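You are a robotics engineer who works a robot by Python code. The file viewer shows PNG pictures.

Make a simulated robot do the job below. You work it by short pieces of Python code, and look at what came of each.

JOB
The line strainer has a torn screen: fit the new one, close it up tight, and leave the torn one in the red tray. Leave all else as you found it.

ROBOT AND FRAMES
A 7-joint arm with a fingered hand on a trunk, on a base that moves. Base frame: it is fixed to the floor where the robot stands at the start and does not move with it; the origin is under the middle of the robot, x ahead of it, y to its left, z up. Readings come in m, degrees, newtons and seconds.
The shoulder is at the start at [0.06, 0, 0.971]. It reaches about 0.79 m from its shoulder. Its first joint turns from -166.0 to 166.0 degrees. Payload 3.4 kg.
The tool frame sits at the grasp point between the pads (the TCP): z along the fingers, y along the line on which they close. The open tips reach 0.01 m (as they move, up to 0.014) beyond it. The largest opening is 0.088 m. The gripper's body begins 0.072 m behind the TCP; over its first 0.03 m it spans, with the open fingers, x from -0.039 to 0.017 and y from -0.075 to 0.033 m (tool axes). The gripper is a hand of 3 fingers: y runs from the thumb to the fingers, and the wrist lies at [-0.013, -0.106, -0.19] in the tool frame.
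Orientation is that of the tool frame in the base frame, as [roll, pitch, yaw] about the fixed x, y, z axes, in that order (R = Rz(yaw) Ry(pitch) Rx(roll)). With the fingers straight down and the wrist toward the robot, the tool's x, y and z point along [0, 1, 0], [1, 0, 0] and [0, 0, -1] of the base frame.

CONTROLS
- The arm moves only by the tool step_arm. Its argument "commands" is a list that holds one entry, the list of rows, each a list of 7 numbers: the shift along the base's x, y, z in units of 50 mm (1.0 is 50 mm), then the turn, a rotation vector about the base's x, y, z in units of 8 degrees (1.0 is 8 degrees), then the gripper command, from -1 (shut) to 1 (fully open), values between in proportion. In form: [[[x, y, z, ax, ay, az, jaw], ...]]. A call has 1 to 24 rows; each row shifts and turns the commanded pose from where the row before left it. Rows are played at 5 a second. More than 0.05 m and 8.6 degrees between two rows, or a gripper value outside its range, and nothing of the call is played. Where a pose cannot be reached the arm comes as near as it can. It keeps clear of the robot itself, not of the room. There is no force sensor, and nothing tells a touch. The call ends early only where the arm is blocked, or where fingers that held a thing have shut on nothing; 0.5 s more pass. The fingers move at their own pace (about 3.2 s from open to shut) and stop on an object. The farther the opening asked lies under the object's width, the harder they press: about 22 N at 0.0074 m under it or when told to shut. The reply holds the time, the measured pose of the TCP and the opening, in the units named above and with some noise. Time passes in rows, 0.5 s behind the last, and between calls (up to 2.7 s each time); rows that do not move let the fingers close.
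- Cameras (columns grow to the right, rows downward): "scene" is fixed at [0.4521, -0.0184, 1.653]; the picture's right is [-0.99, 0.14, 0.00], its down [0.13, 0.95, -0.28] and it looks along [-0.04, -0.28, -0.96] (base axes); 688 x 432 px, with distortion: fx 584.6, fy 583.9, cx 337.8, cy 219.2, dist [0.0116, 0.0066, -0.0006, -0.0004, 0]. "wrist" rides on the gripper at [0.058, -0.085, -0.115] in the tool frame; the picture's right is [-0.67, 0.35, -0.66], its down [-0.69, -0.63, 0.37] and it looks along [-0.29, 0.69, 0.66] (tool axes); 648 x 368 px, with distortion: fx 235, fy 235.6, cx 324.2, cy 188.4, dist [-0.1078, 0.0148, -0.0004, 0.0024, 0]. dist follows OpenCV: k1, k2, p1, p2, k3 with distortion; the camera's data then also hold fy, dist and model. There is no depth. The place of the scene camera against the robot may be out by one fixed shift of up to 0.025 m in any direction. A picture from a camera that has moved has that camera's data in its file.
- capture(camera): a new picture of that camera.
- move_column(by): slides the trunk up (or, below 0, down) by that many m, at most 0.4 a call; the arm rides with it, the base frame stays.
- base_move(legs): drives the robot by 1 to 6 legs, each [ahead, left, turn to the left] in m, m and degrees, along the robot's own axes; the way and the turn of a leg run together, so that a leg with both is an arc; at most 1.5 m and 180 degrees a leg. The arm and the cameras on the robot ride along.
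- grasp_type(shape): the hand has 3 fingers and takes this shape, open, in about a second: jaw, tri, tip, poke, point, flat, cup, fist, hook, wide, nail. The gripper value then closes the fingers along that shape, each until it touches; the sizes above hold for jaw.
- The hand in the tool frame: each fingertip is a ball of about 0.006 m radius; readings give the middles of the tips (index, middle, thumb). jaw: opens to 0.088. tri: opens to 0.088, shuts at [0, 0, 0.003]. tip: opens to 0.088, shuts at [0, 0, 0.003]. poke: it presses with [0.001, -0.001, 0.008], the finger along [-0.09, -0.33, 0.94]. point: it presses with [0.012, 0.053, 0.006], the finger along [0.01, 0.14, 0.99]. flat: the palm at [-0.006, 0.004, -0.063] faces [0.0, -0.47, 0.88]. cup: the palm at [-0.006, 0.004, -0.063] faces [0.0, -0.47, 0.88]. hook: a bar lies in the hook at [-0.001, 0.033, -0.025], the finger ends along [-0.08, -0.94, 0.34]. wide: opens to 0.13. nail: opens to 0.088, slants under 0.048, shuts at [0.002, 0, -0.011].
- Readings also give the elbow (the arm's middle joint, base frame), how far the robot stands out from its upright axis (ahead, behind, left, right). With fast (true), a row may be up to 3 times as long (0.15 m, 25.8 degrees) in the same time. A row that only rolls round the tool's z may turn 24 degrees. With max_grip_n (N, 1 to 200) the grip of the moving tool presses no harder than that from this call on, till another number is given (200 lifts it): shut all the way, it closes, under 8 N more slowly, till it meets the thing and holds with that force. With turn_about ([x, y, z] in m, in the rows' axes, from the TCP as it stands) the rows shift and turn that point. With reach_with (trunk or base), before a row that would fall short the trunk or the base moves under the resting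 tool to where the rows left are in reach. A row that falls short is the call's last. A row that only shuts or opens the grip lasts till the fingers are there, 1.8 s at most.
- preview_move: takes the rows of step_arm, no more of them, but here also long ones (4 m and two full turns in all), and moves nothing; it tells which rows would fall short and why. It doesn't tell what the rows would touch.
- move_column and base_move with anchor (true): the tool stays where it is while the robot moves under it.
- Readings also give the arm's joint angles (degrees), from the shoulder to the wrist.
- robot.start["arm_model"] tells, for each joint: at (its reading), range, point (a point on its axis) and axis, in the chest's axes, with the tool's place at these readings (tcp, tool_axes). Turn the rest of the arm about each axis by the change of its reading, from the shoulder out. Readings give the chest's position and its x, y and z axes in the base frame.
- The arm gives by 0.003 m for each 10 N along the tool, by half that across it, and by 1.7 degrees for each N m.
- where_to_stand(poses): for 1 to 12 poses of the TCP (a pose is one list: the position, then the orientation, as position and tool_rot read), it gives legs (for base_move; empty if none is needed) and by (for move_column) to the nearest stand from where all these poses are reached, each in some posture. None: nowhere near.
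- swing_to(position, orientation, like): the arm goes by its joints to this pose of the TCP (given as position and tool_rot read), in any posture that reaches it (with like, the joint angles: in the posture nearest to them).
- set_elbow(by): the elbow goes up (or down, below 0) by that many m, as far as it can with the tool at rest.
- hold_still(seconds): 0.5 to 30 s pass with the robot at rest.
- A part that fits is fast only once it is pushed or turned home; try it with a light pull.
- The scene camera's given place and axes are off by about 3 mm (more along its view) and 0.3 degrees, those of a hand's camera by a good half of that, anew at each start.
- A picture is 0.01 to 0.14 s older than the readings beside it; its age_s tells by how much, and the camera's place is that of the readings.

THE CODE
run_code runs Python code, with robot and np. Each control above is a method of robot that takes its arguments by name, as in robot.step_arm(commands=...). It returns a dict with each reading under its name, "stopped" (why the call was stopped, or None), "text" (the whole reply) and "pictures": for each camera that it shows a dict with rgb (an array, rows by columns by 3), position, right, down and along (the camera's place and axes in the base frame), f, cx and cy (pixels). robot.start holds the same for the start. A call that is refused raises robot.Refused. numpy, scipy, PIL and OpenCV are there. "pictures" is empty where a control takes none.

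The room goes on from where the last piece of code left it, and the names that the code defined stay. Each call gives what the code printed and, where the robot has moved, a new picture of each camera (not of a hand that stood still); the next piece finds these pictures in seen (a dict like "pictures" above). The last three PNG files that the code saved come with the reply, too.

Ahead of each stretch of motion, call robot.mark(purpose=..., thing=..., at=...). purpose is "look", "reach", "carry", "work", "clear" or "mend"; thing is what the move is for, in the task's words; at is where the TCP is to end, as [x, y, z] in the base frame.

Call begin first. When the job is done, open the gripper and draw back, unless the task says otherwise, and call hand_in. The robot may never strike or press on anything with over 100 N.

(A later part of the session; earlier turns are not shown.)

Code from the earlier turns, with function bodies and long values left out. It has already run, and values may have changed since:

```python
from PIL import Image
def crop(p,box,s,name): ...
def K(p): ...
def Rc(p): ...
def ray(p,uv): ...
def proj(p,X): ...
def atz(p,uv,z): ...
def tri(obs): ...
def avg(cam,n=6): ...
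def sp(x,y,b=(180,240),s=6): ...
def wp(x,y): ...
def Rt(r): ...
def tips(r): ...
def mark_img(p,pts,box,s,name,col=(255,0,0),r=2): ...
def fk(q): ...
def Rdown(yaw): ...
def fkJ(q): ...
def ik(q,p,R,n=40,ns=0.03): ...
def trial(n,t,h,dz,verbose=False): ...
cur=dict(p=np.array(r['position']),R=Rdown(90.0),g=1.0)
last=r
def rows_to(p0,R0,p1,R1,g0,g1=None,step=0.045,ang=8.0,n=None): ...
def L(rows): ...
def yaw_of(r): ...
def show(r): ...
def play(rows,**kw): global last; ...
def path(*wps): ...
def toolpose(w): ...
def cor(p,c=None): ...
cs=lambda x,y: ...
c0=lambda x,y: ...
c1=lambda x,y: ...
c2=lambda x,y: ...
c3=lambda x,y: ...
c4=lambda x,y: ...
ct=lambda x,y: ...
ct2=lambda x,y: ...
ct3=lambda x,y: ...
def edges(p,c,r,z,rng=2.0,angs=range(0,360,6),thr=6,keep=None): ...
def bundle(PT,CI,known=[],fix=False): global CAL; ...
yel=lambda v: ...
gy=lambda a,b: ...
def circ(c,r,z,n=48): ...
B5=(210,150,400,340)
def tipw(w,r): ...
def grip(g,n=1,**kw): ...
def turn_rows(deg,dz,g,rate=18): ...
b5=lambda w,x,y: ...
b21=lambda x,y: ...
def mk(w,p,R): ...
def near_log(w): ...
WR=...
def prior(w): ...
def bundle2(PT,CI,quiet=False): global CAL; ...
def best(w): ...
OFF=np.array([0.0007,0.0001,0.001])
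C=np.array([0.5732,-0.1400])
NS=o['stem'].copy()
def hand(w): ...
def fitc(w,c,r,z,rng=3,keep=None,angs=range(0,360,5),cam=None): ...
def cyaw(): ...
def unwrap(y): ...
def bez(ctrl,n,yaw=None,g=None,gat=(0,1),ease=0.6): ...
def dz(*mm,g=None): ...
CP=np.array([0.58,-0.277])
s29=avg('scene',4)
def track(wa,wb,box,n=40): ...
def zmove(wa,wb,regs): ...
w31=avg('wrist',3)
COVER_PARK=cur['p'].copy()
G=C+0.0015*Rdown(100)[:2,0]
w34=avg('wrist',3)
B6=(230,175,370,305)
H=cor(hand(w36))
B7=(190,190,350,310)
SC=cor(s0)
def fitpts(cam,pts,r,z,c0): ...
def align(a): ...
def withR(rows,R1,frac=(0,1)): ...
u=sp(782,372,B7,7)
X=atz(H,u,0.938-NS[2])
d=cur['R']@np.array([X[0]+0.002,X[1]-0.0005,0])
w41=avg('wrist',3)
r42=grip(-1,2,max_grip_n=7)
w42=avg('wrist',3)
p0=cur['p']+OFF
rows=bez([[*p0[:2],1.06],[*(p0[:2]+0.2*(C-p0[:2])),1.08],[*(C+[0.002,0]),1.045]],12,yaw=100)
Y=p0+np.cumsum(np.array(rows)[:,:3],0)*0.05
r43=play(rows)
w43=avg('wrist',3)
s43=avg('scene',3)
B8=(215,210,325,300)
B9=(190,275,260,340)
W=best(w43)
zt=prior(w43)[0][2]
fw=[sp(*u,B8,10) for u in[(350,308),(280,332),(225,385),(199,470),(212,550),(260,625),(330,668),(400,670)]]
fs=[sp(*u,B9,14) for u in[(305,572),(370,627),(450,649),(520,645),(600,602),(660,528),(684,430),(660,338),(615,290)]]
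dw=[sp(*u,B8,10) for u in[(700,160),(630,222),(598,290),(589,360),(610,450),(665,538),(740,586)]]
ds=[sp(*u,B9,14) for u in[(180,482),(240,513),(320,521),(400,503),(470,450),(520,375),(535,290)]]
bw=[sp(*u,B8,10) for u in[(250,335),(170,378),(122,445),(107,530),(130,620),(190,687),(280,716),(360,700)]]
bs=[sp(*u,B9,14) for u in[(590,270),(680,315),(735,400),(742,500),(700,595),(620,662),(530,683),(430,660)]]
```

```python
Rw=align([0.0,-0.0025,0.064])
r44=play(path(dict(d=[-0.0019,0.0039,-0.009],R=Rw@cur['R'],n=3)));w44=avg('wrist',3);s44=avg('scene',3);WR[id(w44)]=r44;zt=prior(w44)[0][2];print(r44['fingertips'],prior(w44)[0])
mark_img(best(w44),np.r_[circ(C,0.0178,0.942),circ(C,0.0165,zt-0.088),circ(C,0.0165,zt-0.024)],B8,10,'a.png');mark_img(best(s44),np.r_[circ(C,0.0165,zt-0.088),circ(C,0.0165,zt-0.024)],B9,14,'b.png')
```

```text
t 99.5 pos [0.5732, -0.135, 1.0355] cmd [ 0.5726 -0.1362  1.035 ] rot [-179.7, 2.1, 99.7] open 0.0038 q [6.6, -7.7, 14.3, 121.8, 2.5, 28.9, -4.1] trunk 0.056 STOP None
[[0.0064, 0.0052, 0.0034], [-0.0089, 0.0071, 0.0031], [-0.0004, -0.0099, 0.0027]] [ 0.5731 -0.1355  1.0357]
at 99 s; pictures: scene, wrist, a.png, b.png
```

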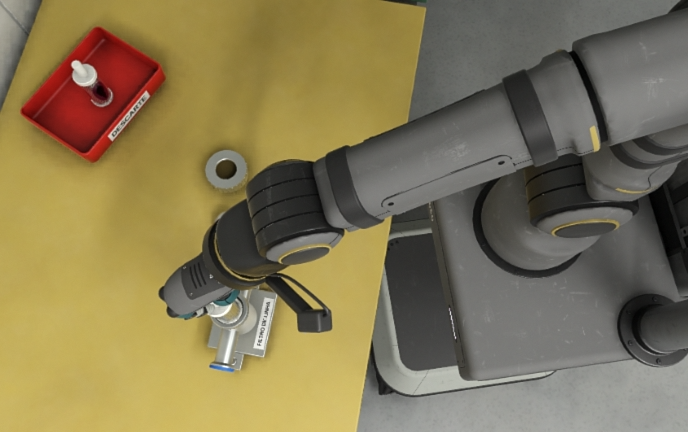

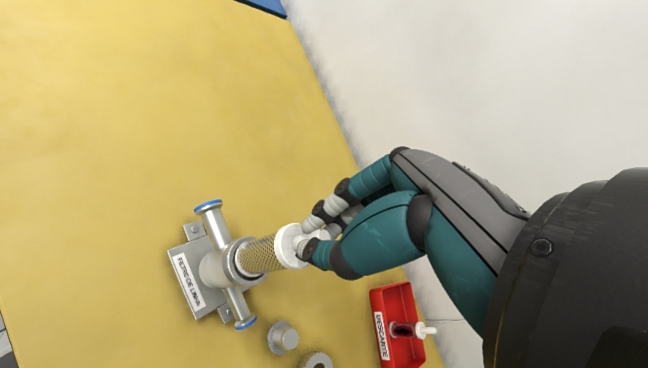

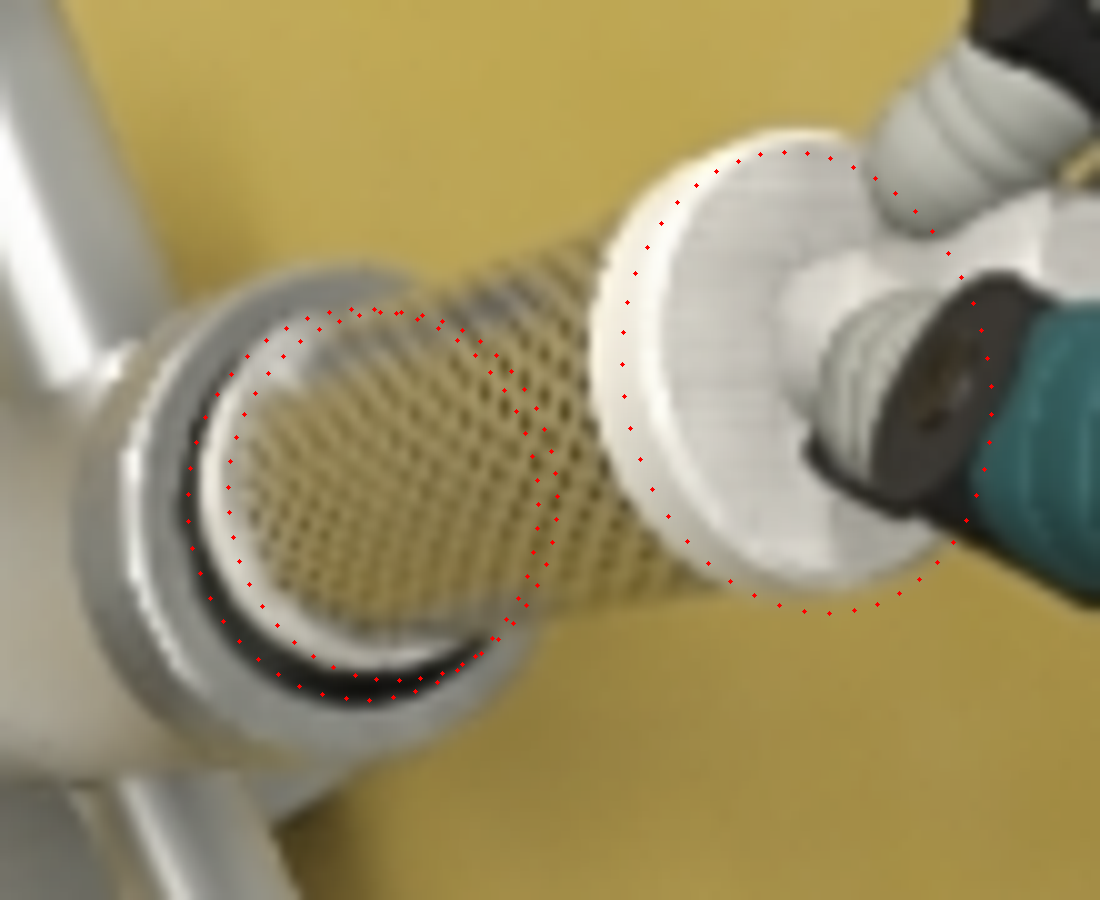

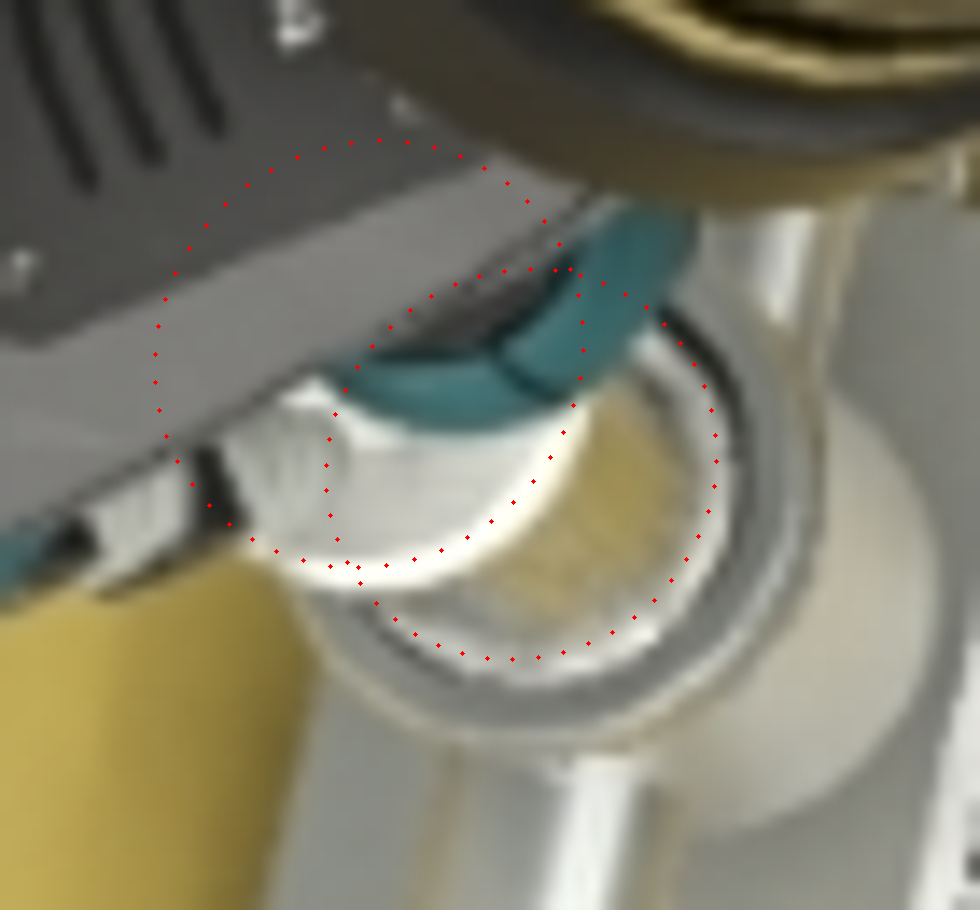

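```python
W=best(w44)
fs=[sp(*u,B9,14) for u in[(380,612),(440,662),(520,686),(600,672),(680,608),(725,520),(727,430),(700,360),(660,318)]]
ds=[sp(*u,B9,14) for u in[(240,552),(300,582),(380,592),(460,573),(530,522),(575,455),(592,400)]]
bw=[sp(*u,B8,10) for u in[(240,355),(200,410),(183,490),(200,585),(255,665),(350,707),(440,688),(490,642)]]
print('foot',fitpts(W,fw,None,zt-0.088,C),fitpts(SC,fs,None,zt-0.088,C))
print('disc',fitpts(W,dw,0.0167,zt-0.024,C),fitpts(SC,ds,None,zt-0.024,C))
print('bore',fitpts(W,bw,None,0.942,C),fitpts(SC,bs,None,0.942,C))
# height of the foot ring's outline over the bench, from when it stood there
f41=[sp(*u,B7,6) for u in[(375,310),(330,327),(297,365),(281,415),(290,465),(322,510),(370,533),(420,528)]]
d41=[sp(*u,B7,6) for u in[(560,222),(520,262),(500,310),(503,360),(525,420),(565,465)]]
Wq=best(w41);print(atz(Wq,sp(791,284,B7,6),NS[2]),prior(w41)[0])
for z in(0.8235,0.825,0.8265,0.828):print(z,fitpts(Wq,f41,None,z,NS[:2]))
```

```text
foot (array([ 0.5716, -0.1377,  0.0163]), np.float64(0.00016)) (array([ 0.5722, -0.1383,  0.0168]), np.float64(0.00024))
disc (array([ 0.5722, -0.1382]), np.float64(0.00031)) (array([ 0.5726, -0.1381,  0.0167]), np.float64(4e-05))
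bore (array([ 0.5731, -0.1399,  0.0182]), np.float64(0.00018)) (array([ 0.573 , -0.1398,  0.0178]), np.float64(3e-05))
[ 0.4808 -0.0338  0.9186] [ 0.483  -0.033   0.9118]
0.8235 (array([ 0.4819, -0.0345,  0.0167]), np.float64(0.00012))
0.825 (array([ 0.4814, -0.0339,  0.0166]), np.float64(0.00012))
0.8265 (array([ 0.481 , -0.0333,  0.0165]), np.float64(0.00012))
0.828 (array([ 0.4805, -0.0327,  0.0164]), np.float64(0.00012))
at 99 s; pictures: none, as the robot has not moved
```

```python
r45=play(path(dict(d=[0.0007,-0.0013,-0.002],n=1)));w45=avg('wrist',3);s45=avg('scene',3);WR[id(w45)]=r45;zt=prior(w45)[0][2];print(prior(w45)[0])
crop(w45,B8,10,'a.png');mark_img(best(s45),np.r_[circ(C,0.0167,zt-0.087),circ(C,0.0167,zt-0.024)],B9,14,'b.png')
```

```text
t 99.9 pos [0.5737, -0.1367, 1.035] cmd [ 0.5733 -0.1375  1.033 ] rot [-179.7, 2.1, 99.7] open 0.0038 q [6.6, -7.6, 14.1, 122.0, 2.7, 28.7, -4.4] trunk 0.056 STOP None
[ 0.5736 -0.137   1.0343]
at 100 s; pictures: scene, wrist, a.png, b.png
```

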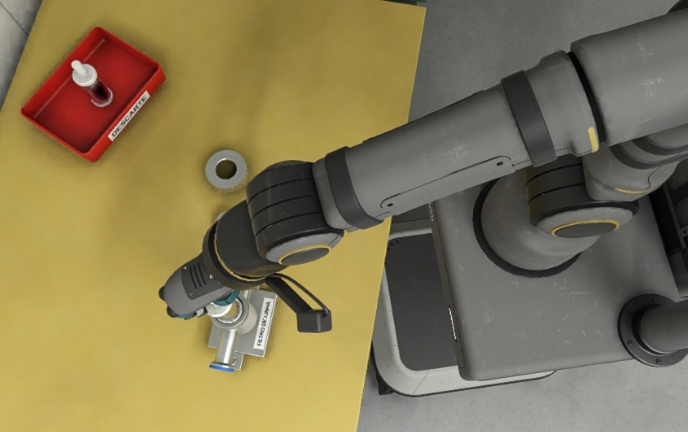

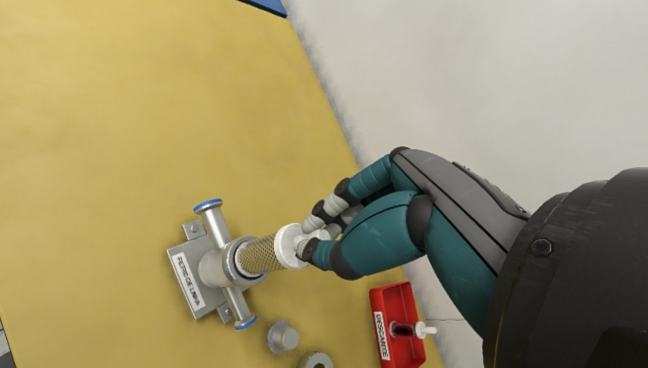

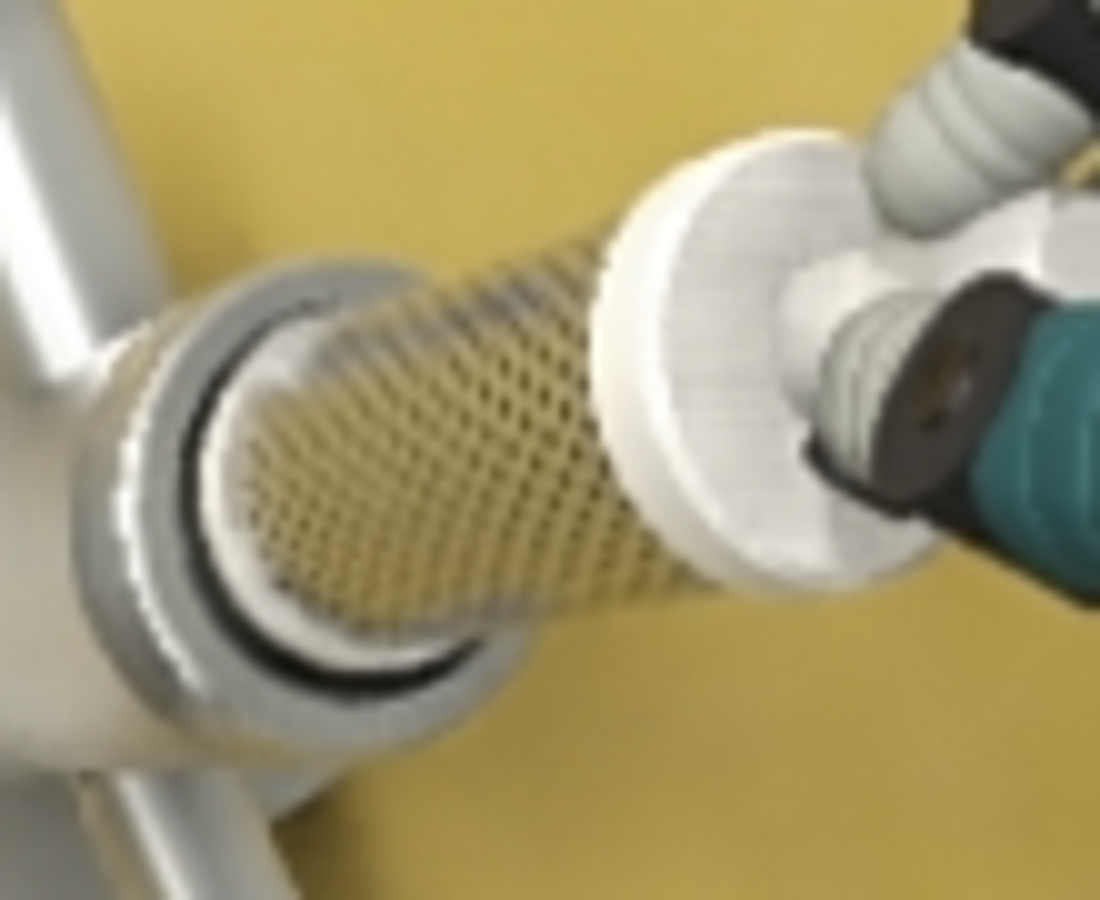

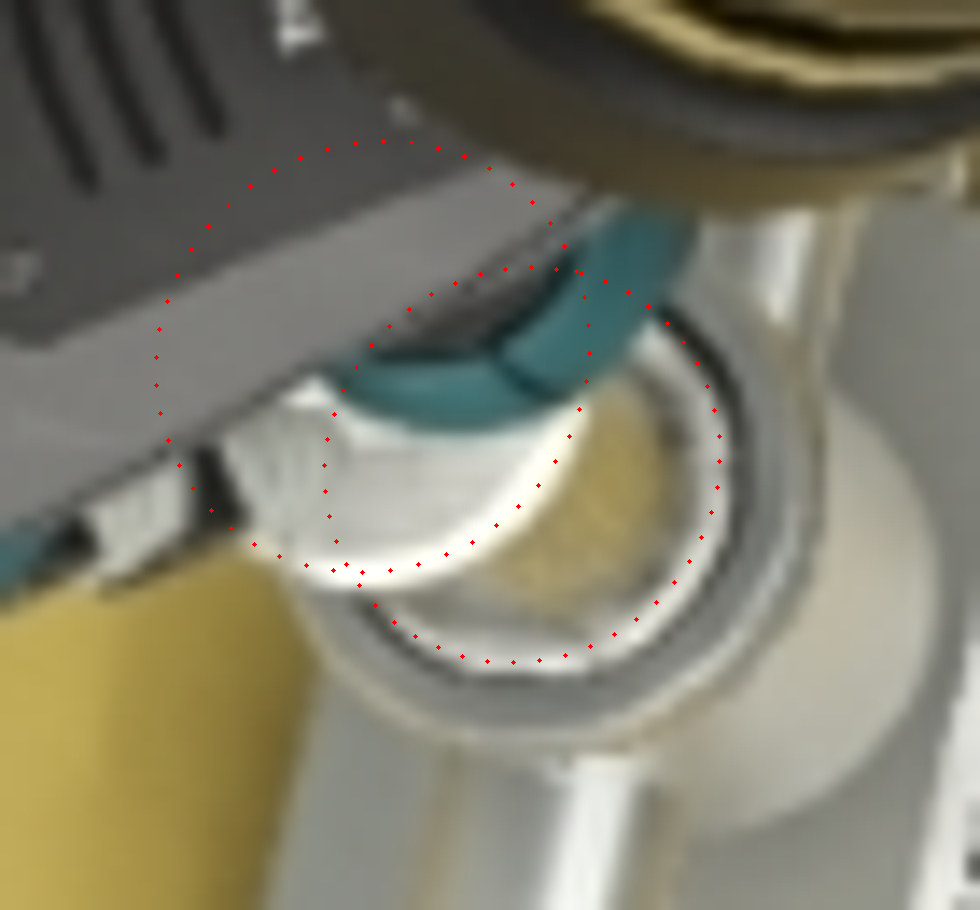

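```python
r46=play(path(dict(d=[0.0003,-0.0007,-0.001],n=1))+dz(-2,-2,-2,-3));w46=avg('wrist',3);s46=avg('scene',3);WR[id(w46)]=r46;zt=prior(w46)[0][2];print(prior(w46)[0])
crop(w46,B8,10,'a.png');mark_img(best(s46),np.r_[circ(C,0.0167,zt-0.024)],B9,14,'b.png')
```

```text
t 101.3 pos [0.5752, -0.1373, 1.025] cmd [ 0.5736 -0.1382  1.023 ] rot [-179.7, 2.1, 99.7] open 0.0038 q [6.6, -6.6, 14.1, 123.1, 2.5, 26.6, -4.5] trunk 0.056 STOP None
[ 0.575  -0.1374  1.0247]
at 101 s; pictures: scene, wrist, a.png, b.png
```

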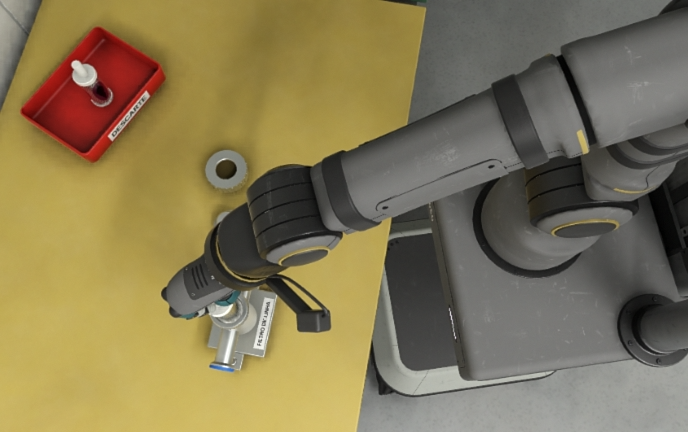

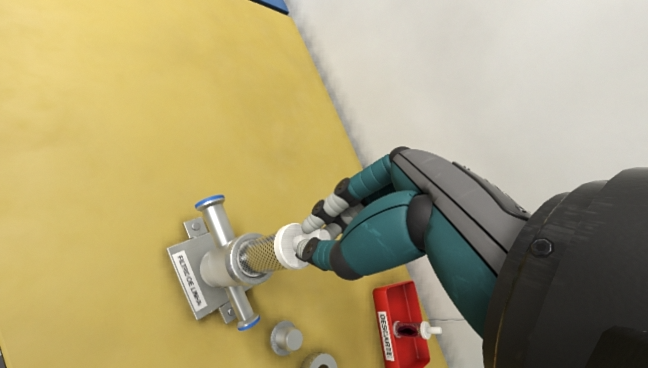

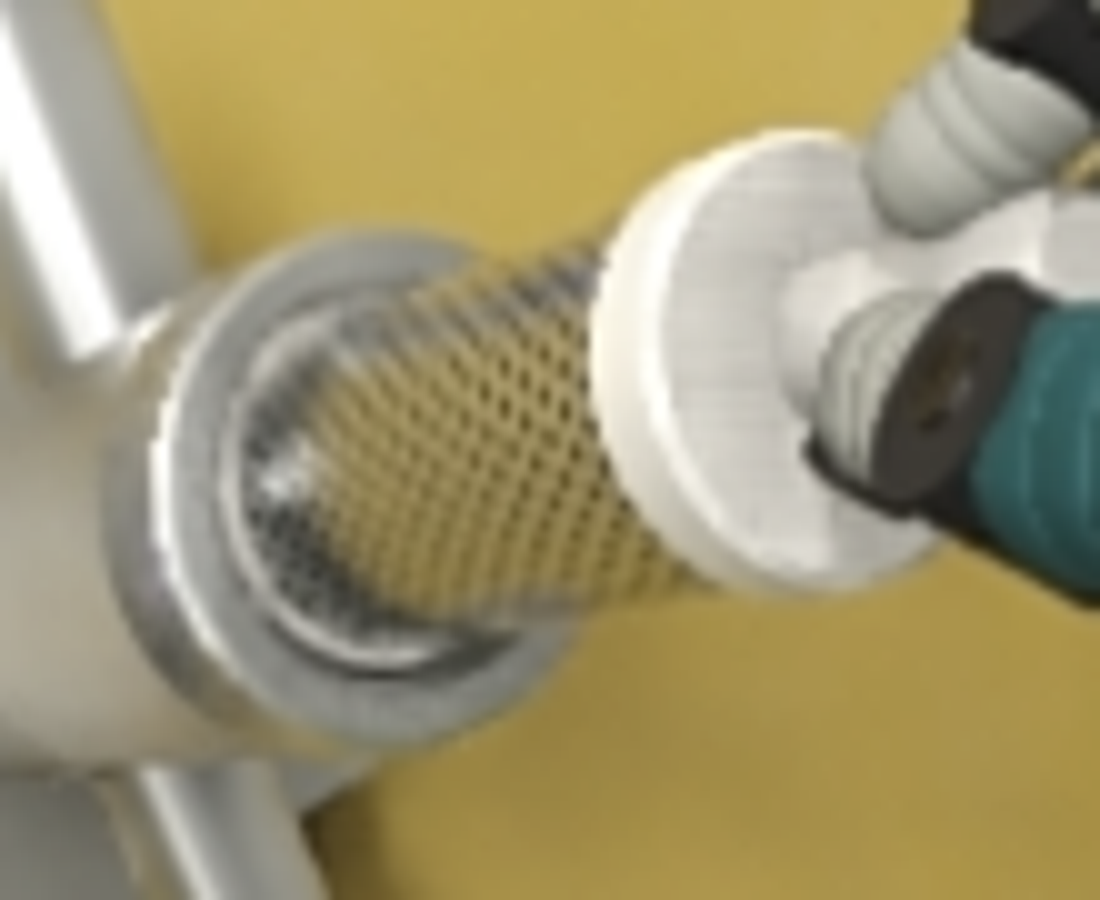

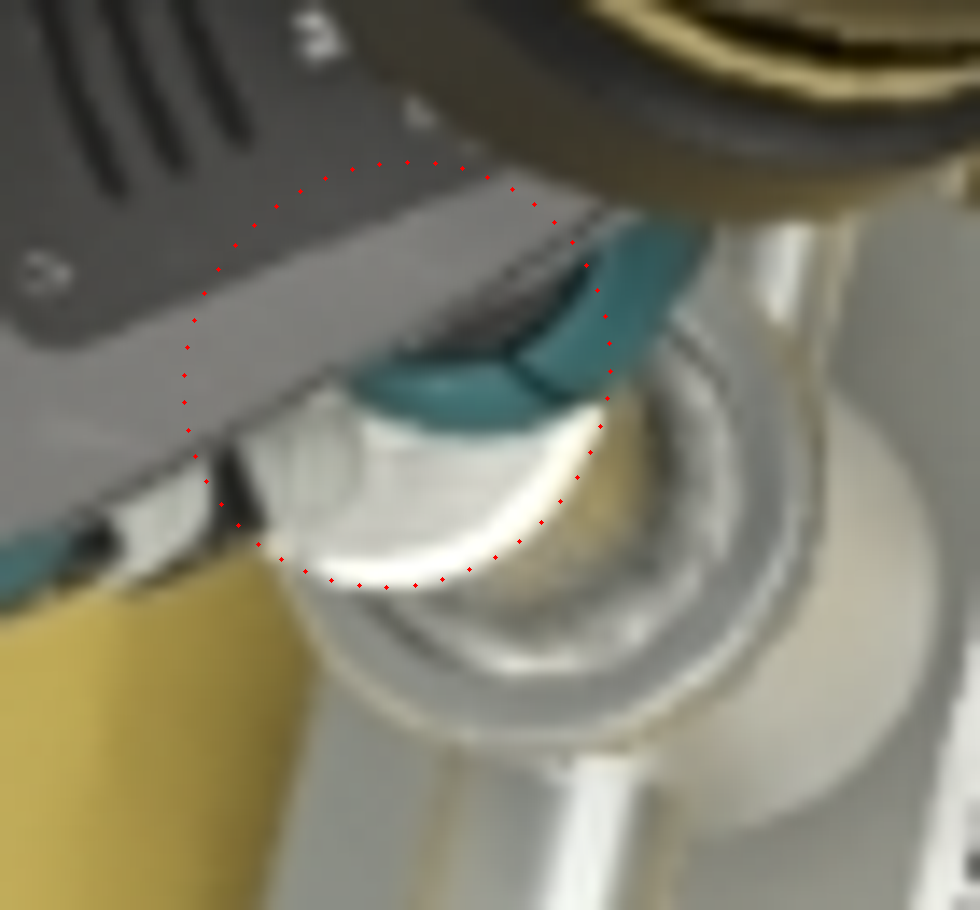

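```python
r47=play(dz(-5,-8,-9,-9,-9,-8,-5,-4,-3));w47=avg('wrist',3);s47=avg('scene',3);WR[id(w47)]=r47;zt=prior(w47)[0][2];print(prior(w47)[0])
crop(w47,B6,7,'a.png')
```

```text
t 103.5 pos [0.5743, -0.1365, 0.9641] cmd [ 0.5736 -0.1382  0.963 ] rot [-179.7, 2.1, 99.7] open 0.0044 q [6.8, 0.0, 15.1, 128.6, -2.7, 14.7, 0.2] trunk 0.056 STOP None
[ 0.574  -0.1371  0.9638]
at 103 s; pictures: scene, wrist, a.png
```

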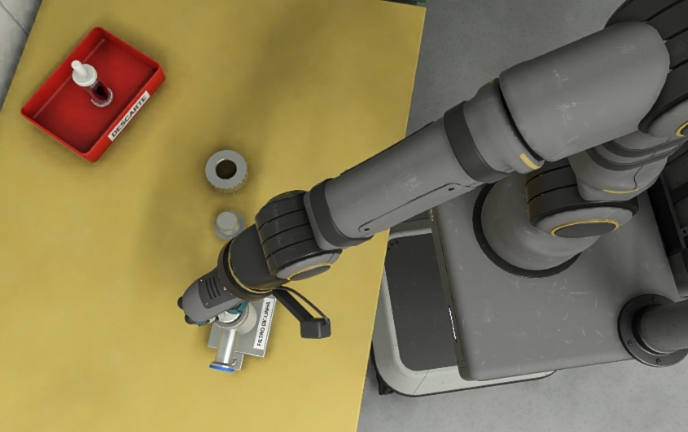

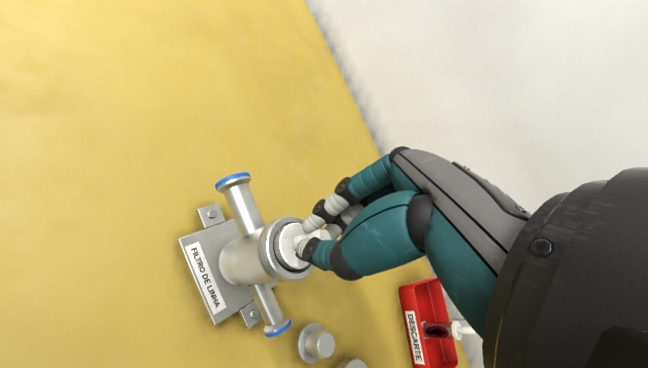

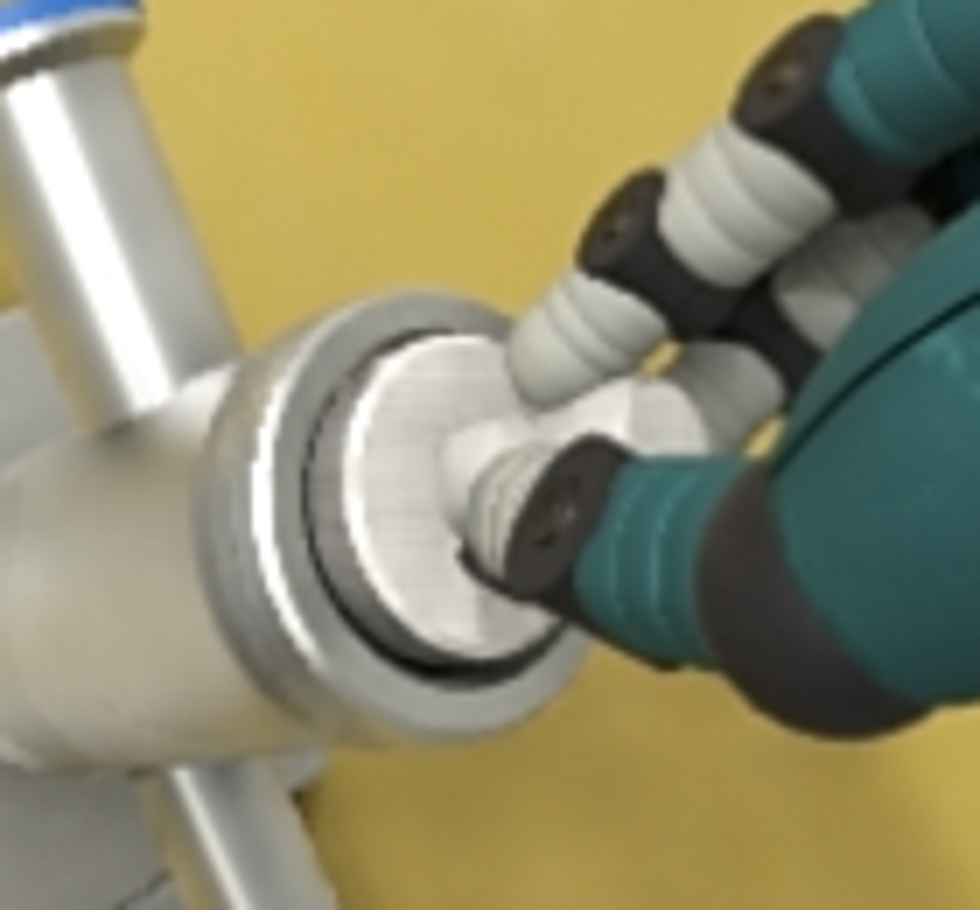

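```python
robot.mark(purpose='work',thing='new screen',at=[*C,0.953])
r48=play(dz(-4,-4,-3,-1.7));w48=avg('wrist',3);WR[id(w48)]=r48;print(prior(w48)[0],zmove(w47,w48,[((185,245,225,320),0.828)]),r48['fingertips'])
crop(w48,B6,7,'a.png');crop(w34,B6,7,'b.png')
```

```text
t 104.5 pos [0.5761, -0.1376, 0.9521] cmd [ 0.5736 -0.1382  0.9503] rot [-179.8, 2.1, 99.7] open 0.0045 q [6.6, 1.5, 15.0, 129.5, -4.9, 12.3, 2.2] trunk 0.056 STOP None
[ 0.5756 -0.138   0.9518] [np.float64(-12.38)] [[0.0049, 0.0064, 0.0029], [-0.0099, 0.0066, 0.0032], [-0.0003, -0.0099, 0.0021]]
at 104 s; pictures: scene, wrist, a.png, b.png
```

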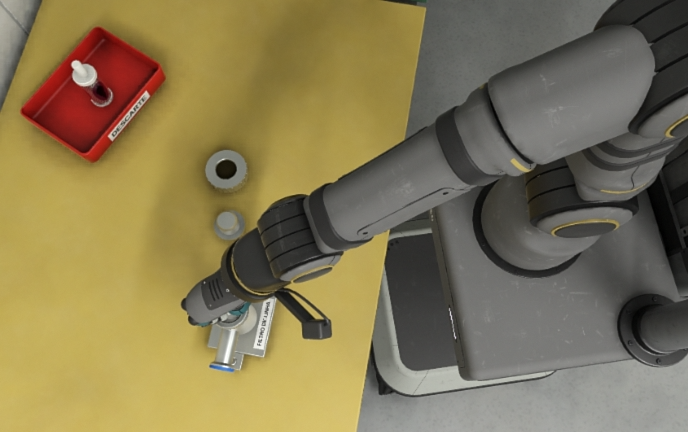

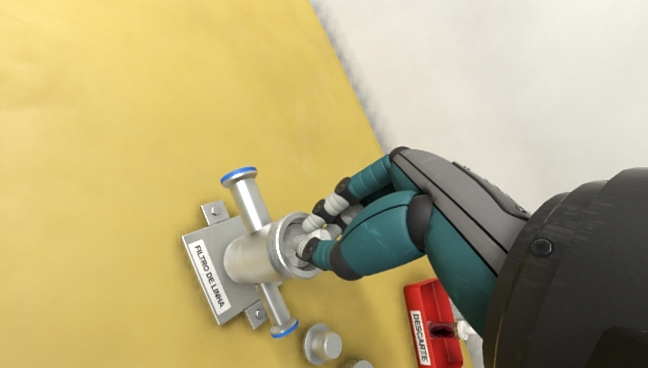

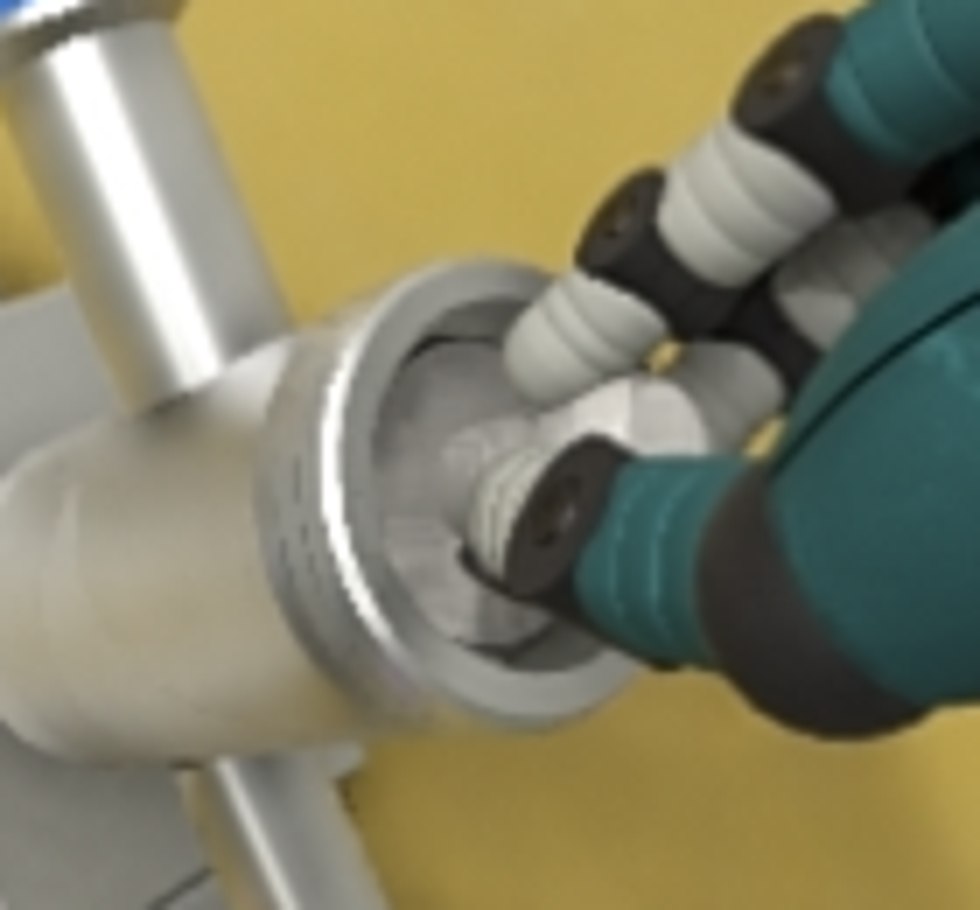

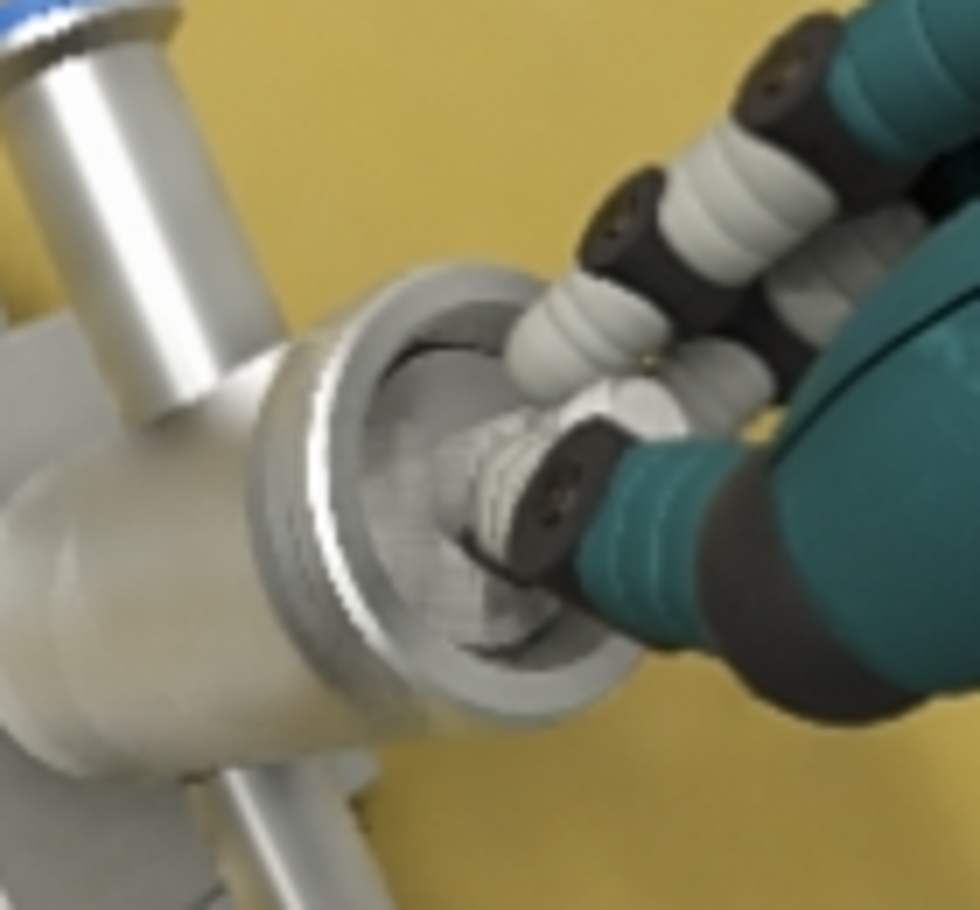

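```python
robot.mark(purpose='clear',thing='new screen',at=[*G,0.98])
grip(-0.63,1)
assert last['opening']>0.012
r49=play(path(dict(d=[0,0,0.004],g=-0.4,n=1),dict(p=np.r_[G,0.98]-OFF,R=Rdown(100),g=-0.15,n=2)));w49=avg('wrist',3);WR[id(w49)]=r49
mark_img(best(w49),np.r_[circ(C,0.0175,0.9425),circ(C,0.006,0.934,12),circ(C,0.006,0.960,12)],(220,195,350,305),9,'a.png')
print('cover at',atz(best(w31),sp(570,420,B5,5),0.8545),atz(H,sp(570,420,B5,5),-0.0085),COVER_PARK)
robot.mark(purpose='reach',thing='line strainer cover',at=[*CP,0.846])
r50=play(bez([[*CP,1.02],[*CP,0.95],[*CP,0.866]],8,g=0.1,gat=(0,0.5)));w50=avg('wrist',3);s50=avg('scene',4);WR[id(w50)]=r50
crop(s50,(200,280,260,340),10,'t.png');a=np.array(Image.open('t.png'));crop(s29,(200,280,260,340),10,'t.png');b=np.array(Image.open('t.png'));Image.fromarray(np.hstack([a,b])).save('t.png')
mark_img(cor(hand(w50)),circ([-0.0017,0.0008],0.012,0.0115),B5,5,'c.png')
```

```text
t 105.7 pos [0.5745, -0.1378, 0.951] cmd [ 0.5736 -0.1382  0.9503] rot [-179.7, 2.1, 99.7] open 0.0172 q [6.6, 1.6, 15.0, 129.6, -5.1, 12.2, 2.3] trunk 0.056 STOP None
t 106.8 pos [0.5746, -0.137, 0.9809] cmd [ 0.5722 -0.1386  0.979 ] rot [179.6, 0.2, 99.7] open 0.0375 q [7.3, -2.6, 14.1, 128.2, 7.5, 17.1, -9.3] trunk 0.056 STOP None
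cover at [ 0.5775 -0.2767  0.8545] [-0.0008 -0.0001 -0.0085] [ 0.5793 -0.2771  0.8448]
t 108.9 pos [0.5803, -0.277, 0.8653] cmd [ 0.5793 -0.2771  0.865 ] rot [179.8, 0.0, 99.6] open 0.0473 q [26.8, 19.2, 8.3, 127.5, 89.1, 14.7, -114.2] trunk 0.056 STOP None
at 109 s; pictures: scene, wrist, a.png, t.png, c.png
```

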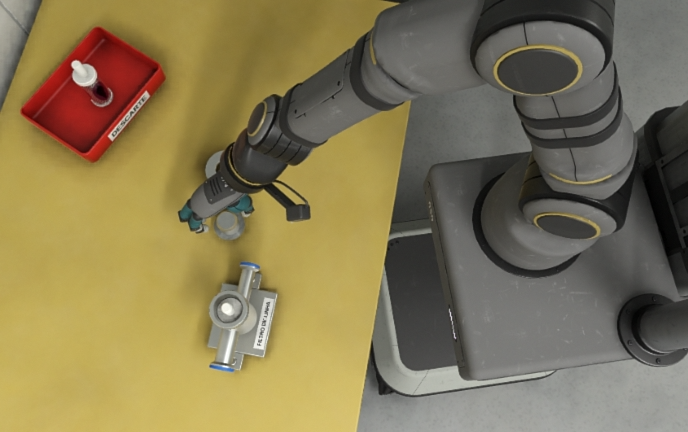

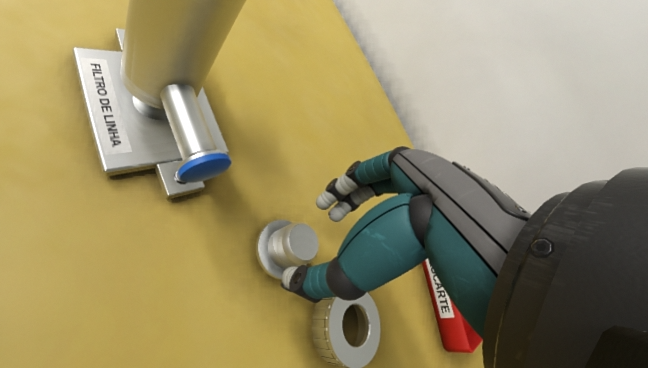

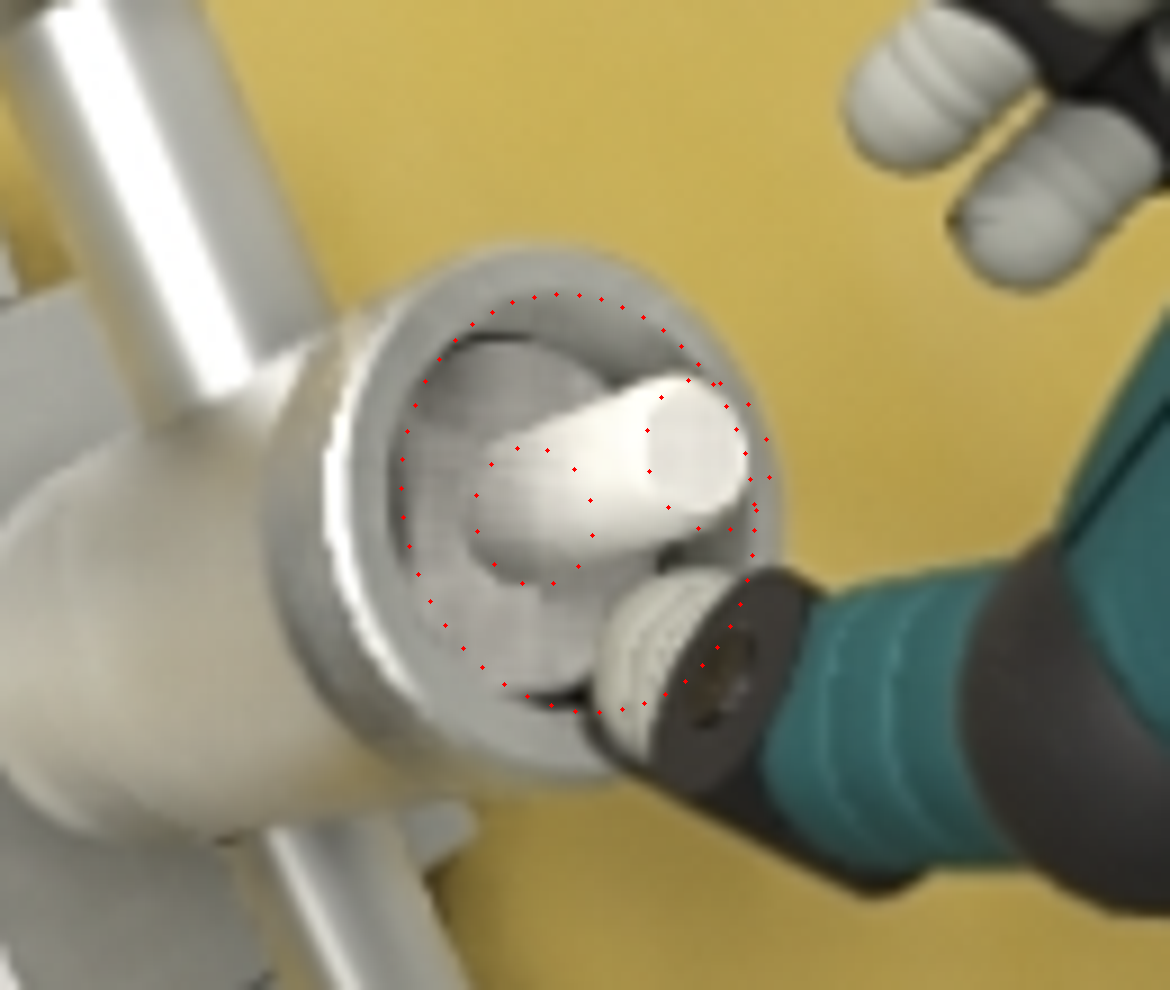

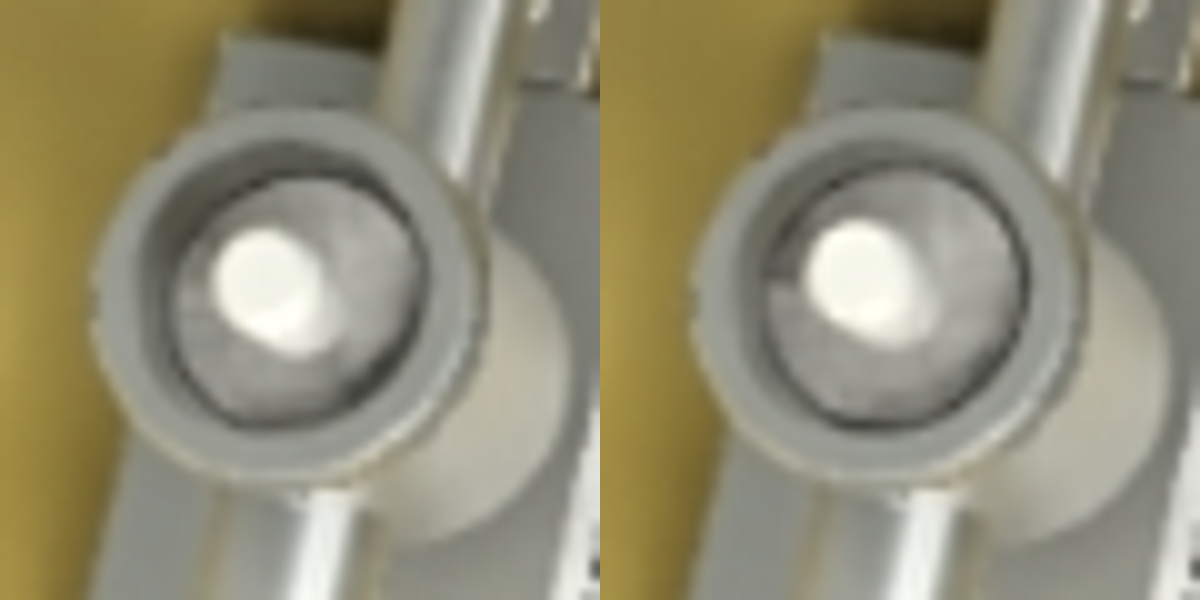

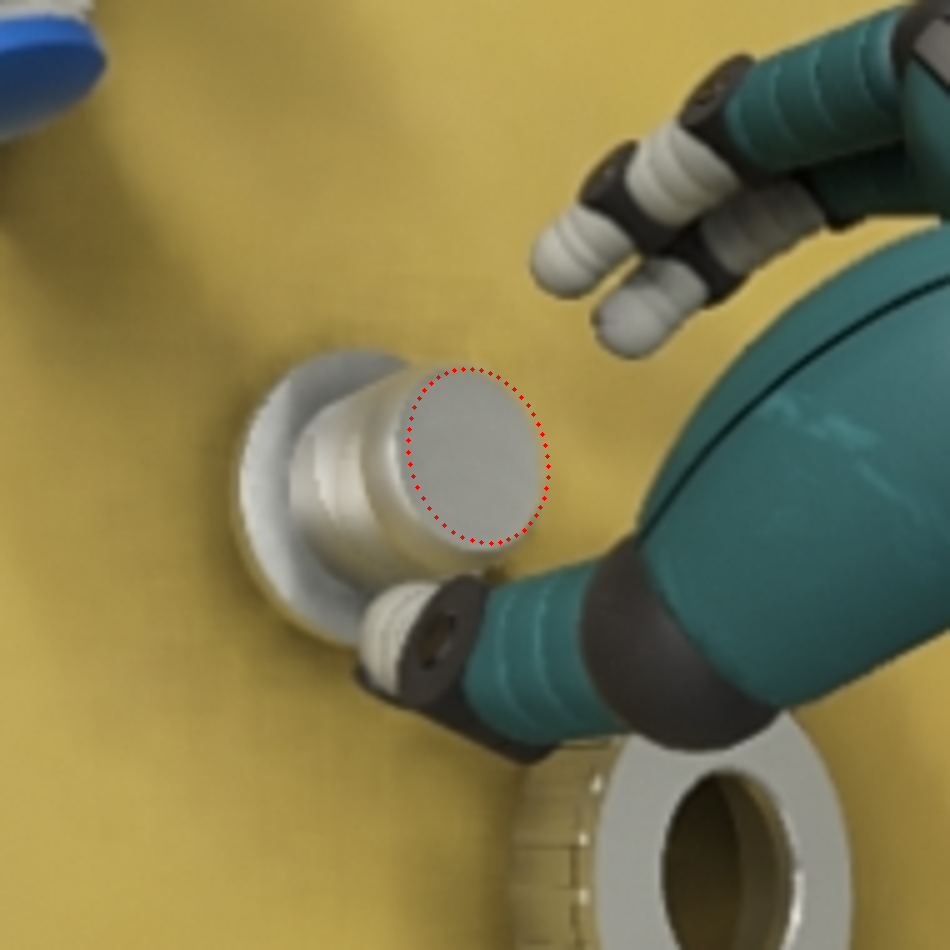

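```python
play(path(dict(d=[-0.0007,0.0005,-0.014],n=1))+dz(-6))
r51=grip(-0.7,2,max_grip_n=15);w51=avg('wrist',3);print(r51['fingertips'])
robot.mark(purpose='carry',thing='line strainer cover',at=[*C,0.959])
GC=C-(Rdown(100)@[-0.0017,0.0008,0])[:2];p0=cur['p']+OFF
rows=bez([[*p0[:2],0.96],[*p0[:2],1.05],[*GC,1.02],[*GC,0.992]],11)
Y=p0+np.cumsum(np.array(rows)[:,:3],0)*0.05;print(np.c_[np.linalg.norm(Y[:,:2]-C,axis=1),Y[:,2]-0.0235-0.960].T)
r52=play(rows);w52=avg('wrist',3);s52=avg('scene',3);WR[id(w52)]=r52;zt=prior(w52)[0][2]
mark_img(best(w52),np.r_[circ(C,0.0178,0.942),circ(C,0.012,zt+0.0085),circ(C,0.0225,zt-0.015)],B6,7,'a.png');mark_img(SC,np.r_[circ(C,0.0225,zt-0.016)],B9,14,'b.png');crop(w51,B6,7,'c.png')
```

```text
t 109.7 pos [0.5787, -0.2756, 0.846] cmd [ 0.5786 -0.2766  0.845 ] rot [179.7, 0.0, 99.7] open 0.0473 q [26.7, 22.9, 8.2, 127.5, 102.9, 14.8, -128.8] trunk 0.056 STOP None
t 111.2 pos [0.5787, -0.2757, 0.846] cmd [ 0.5786 -0.2766  0.845 ] rot [179.7, 0.0, 99.7] open 0.023 q [26.7, 22.9, 8.2, 127.5, 102.9, 14.8, -128.9] trunk 0.056 STOP None
[[0.0052, 0.0175, 0.0021], [-0.0089, 0.0175, 0.0026], [-0.0003, -0.0175, 0.0018]]
[[ 0.1366  0.1364  0.1353  0.1317  0.1231  0.1057  0.0792  0.0501  0.0246
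   0.006   0.0019]
 [-0.1236 -0.103  -0.0772 -0.0478 -0.0172  0.0101  0.0271  0.0319  0.0282
   0.0196  0.0085]]
t 113.9 pos [0.5721, -0.1397, 0.9907] cmd [ 0.5714 -0.1386  0.991 ] rot [179.7, 0.0, 99.6] open 0.0232 q [9.8, -4.3, 16.1, 127.5, 9.2, 19.6, -10.7] trunk 0.056 STOP None
at 114 s; pictures: scene, wrist, a.png, b.png, c.png
```

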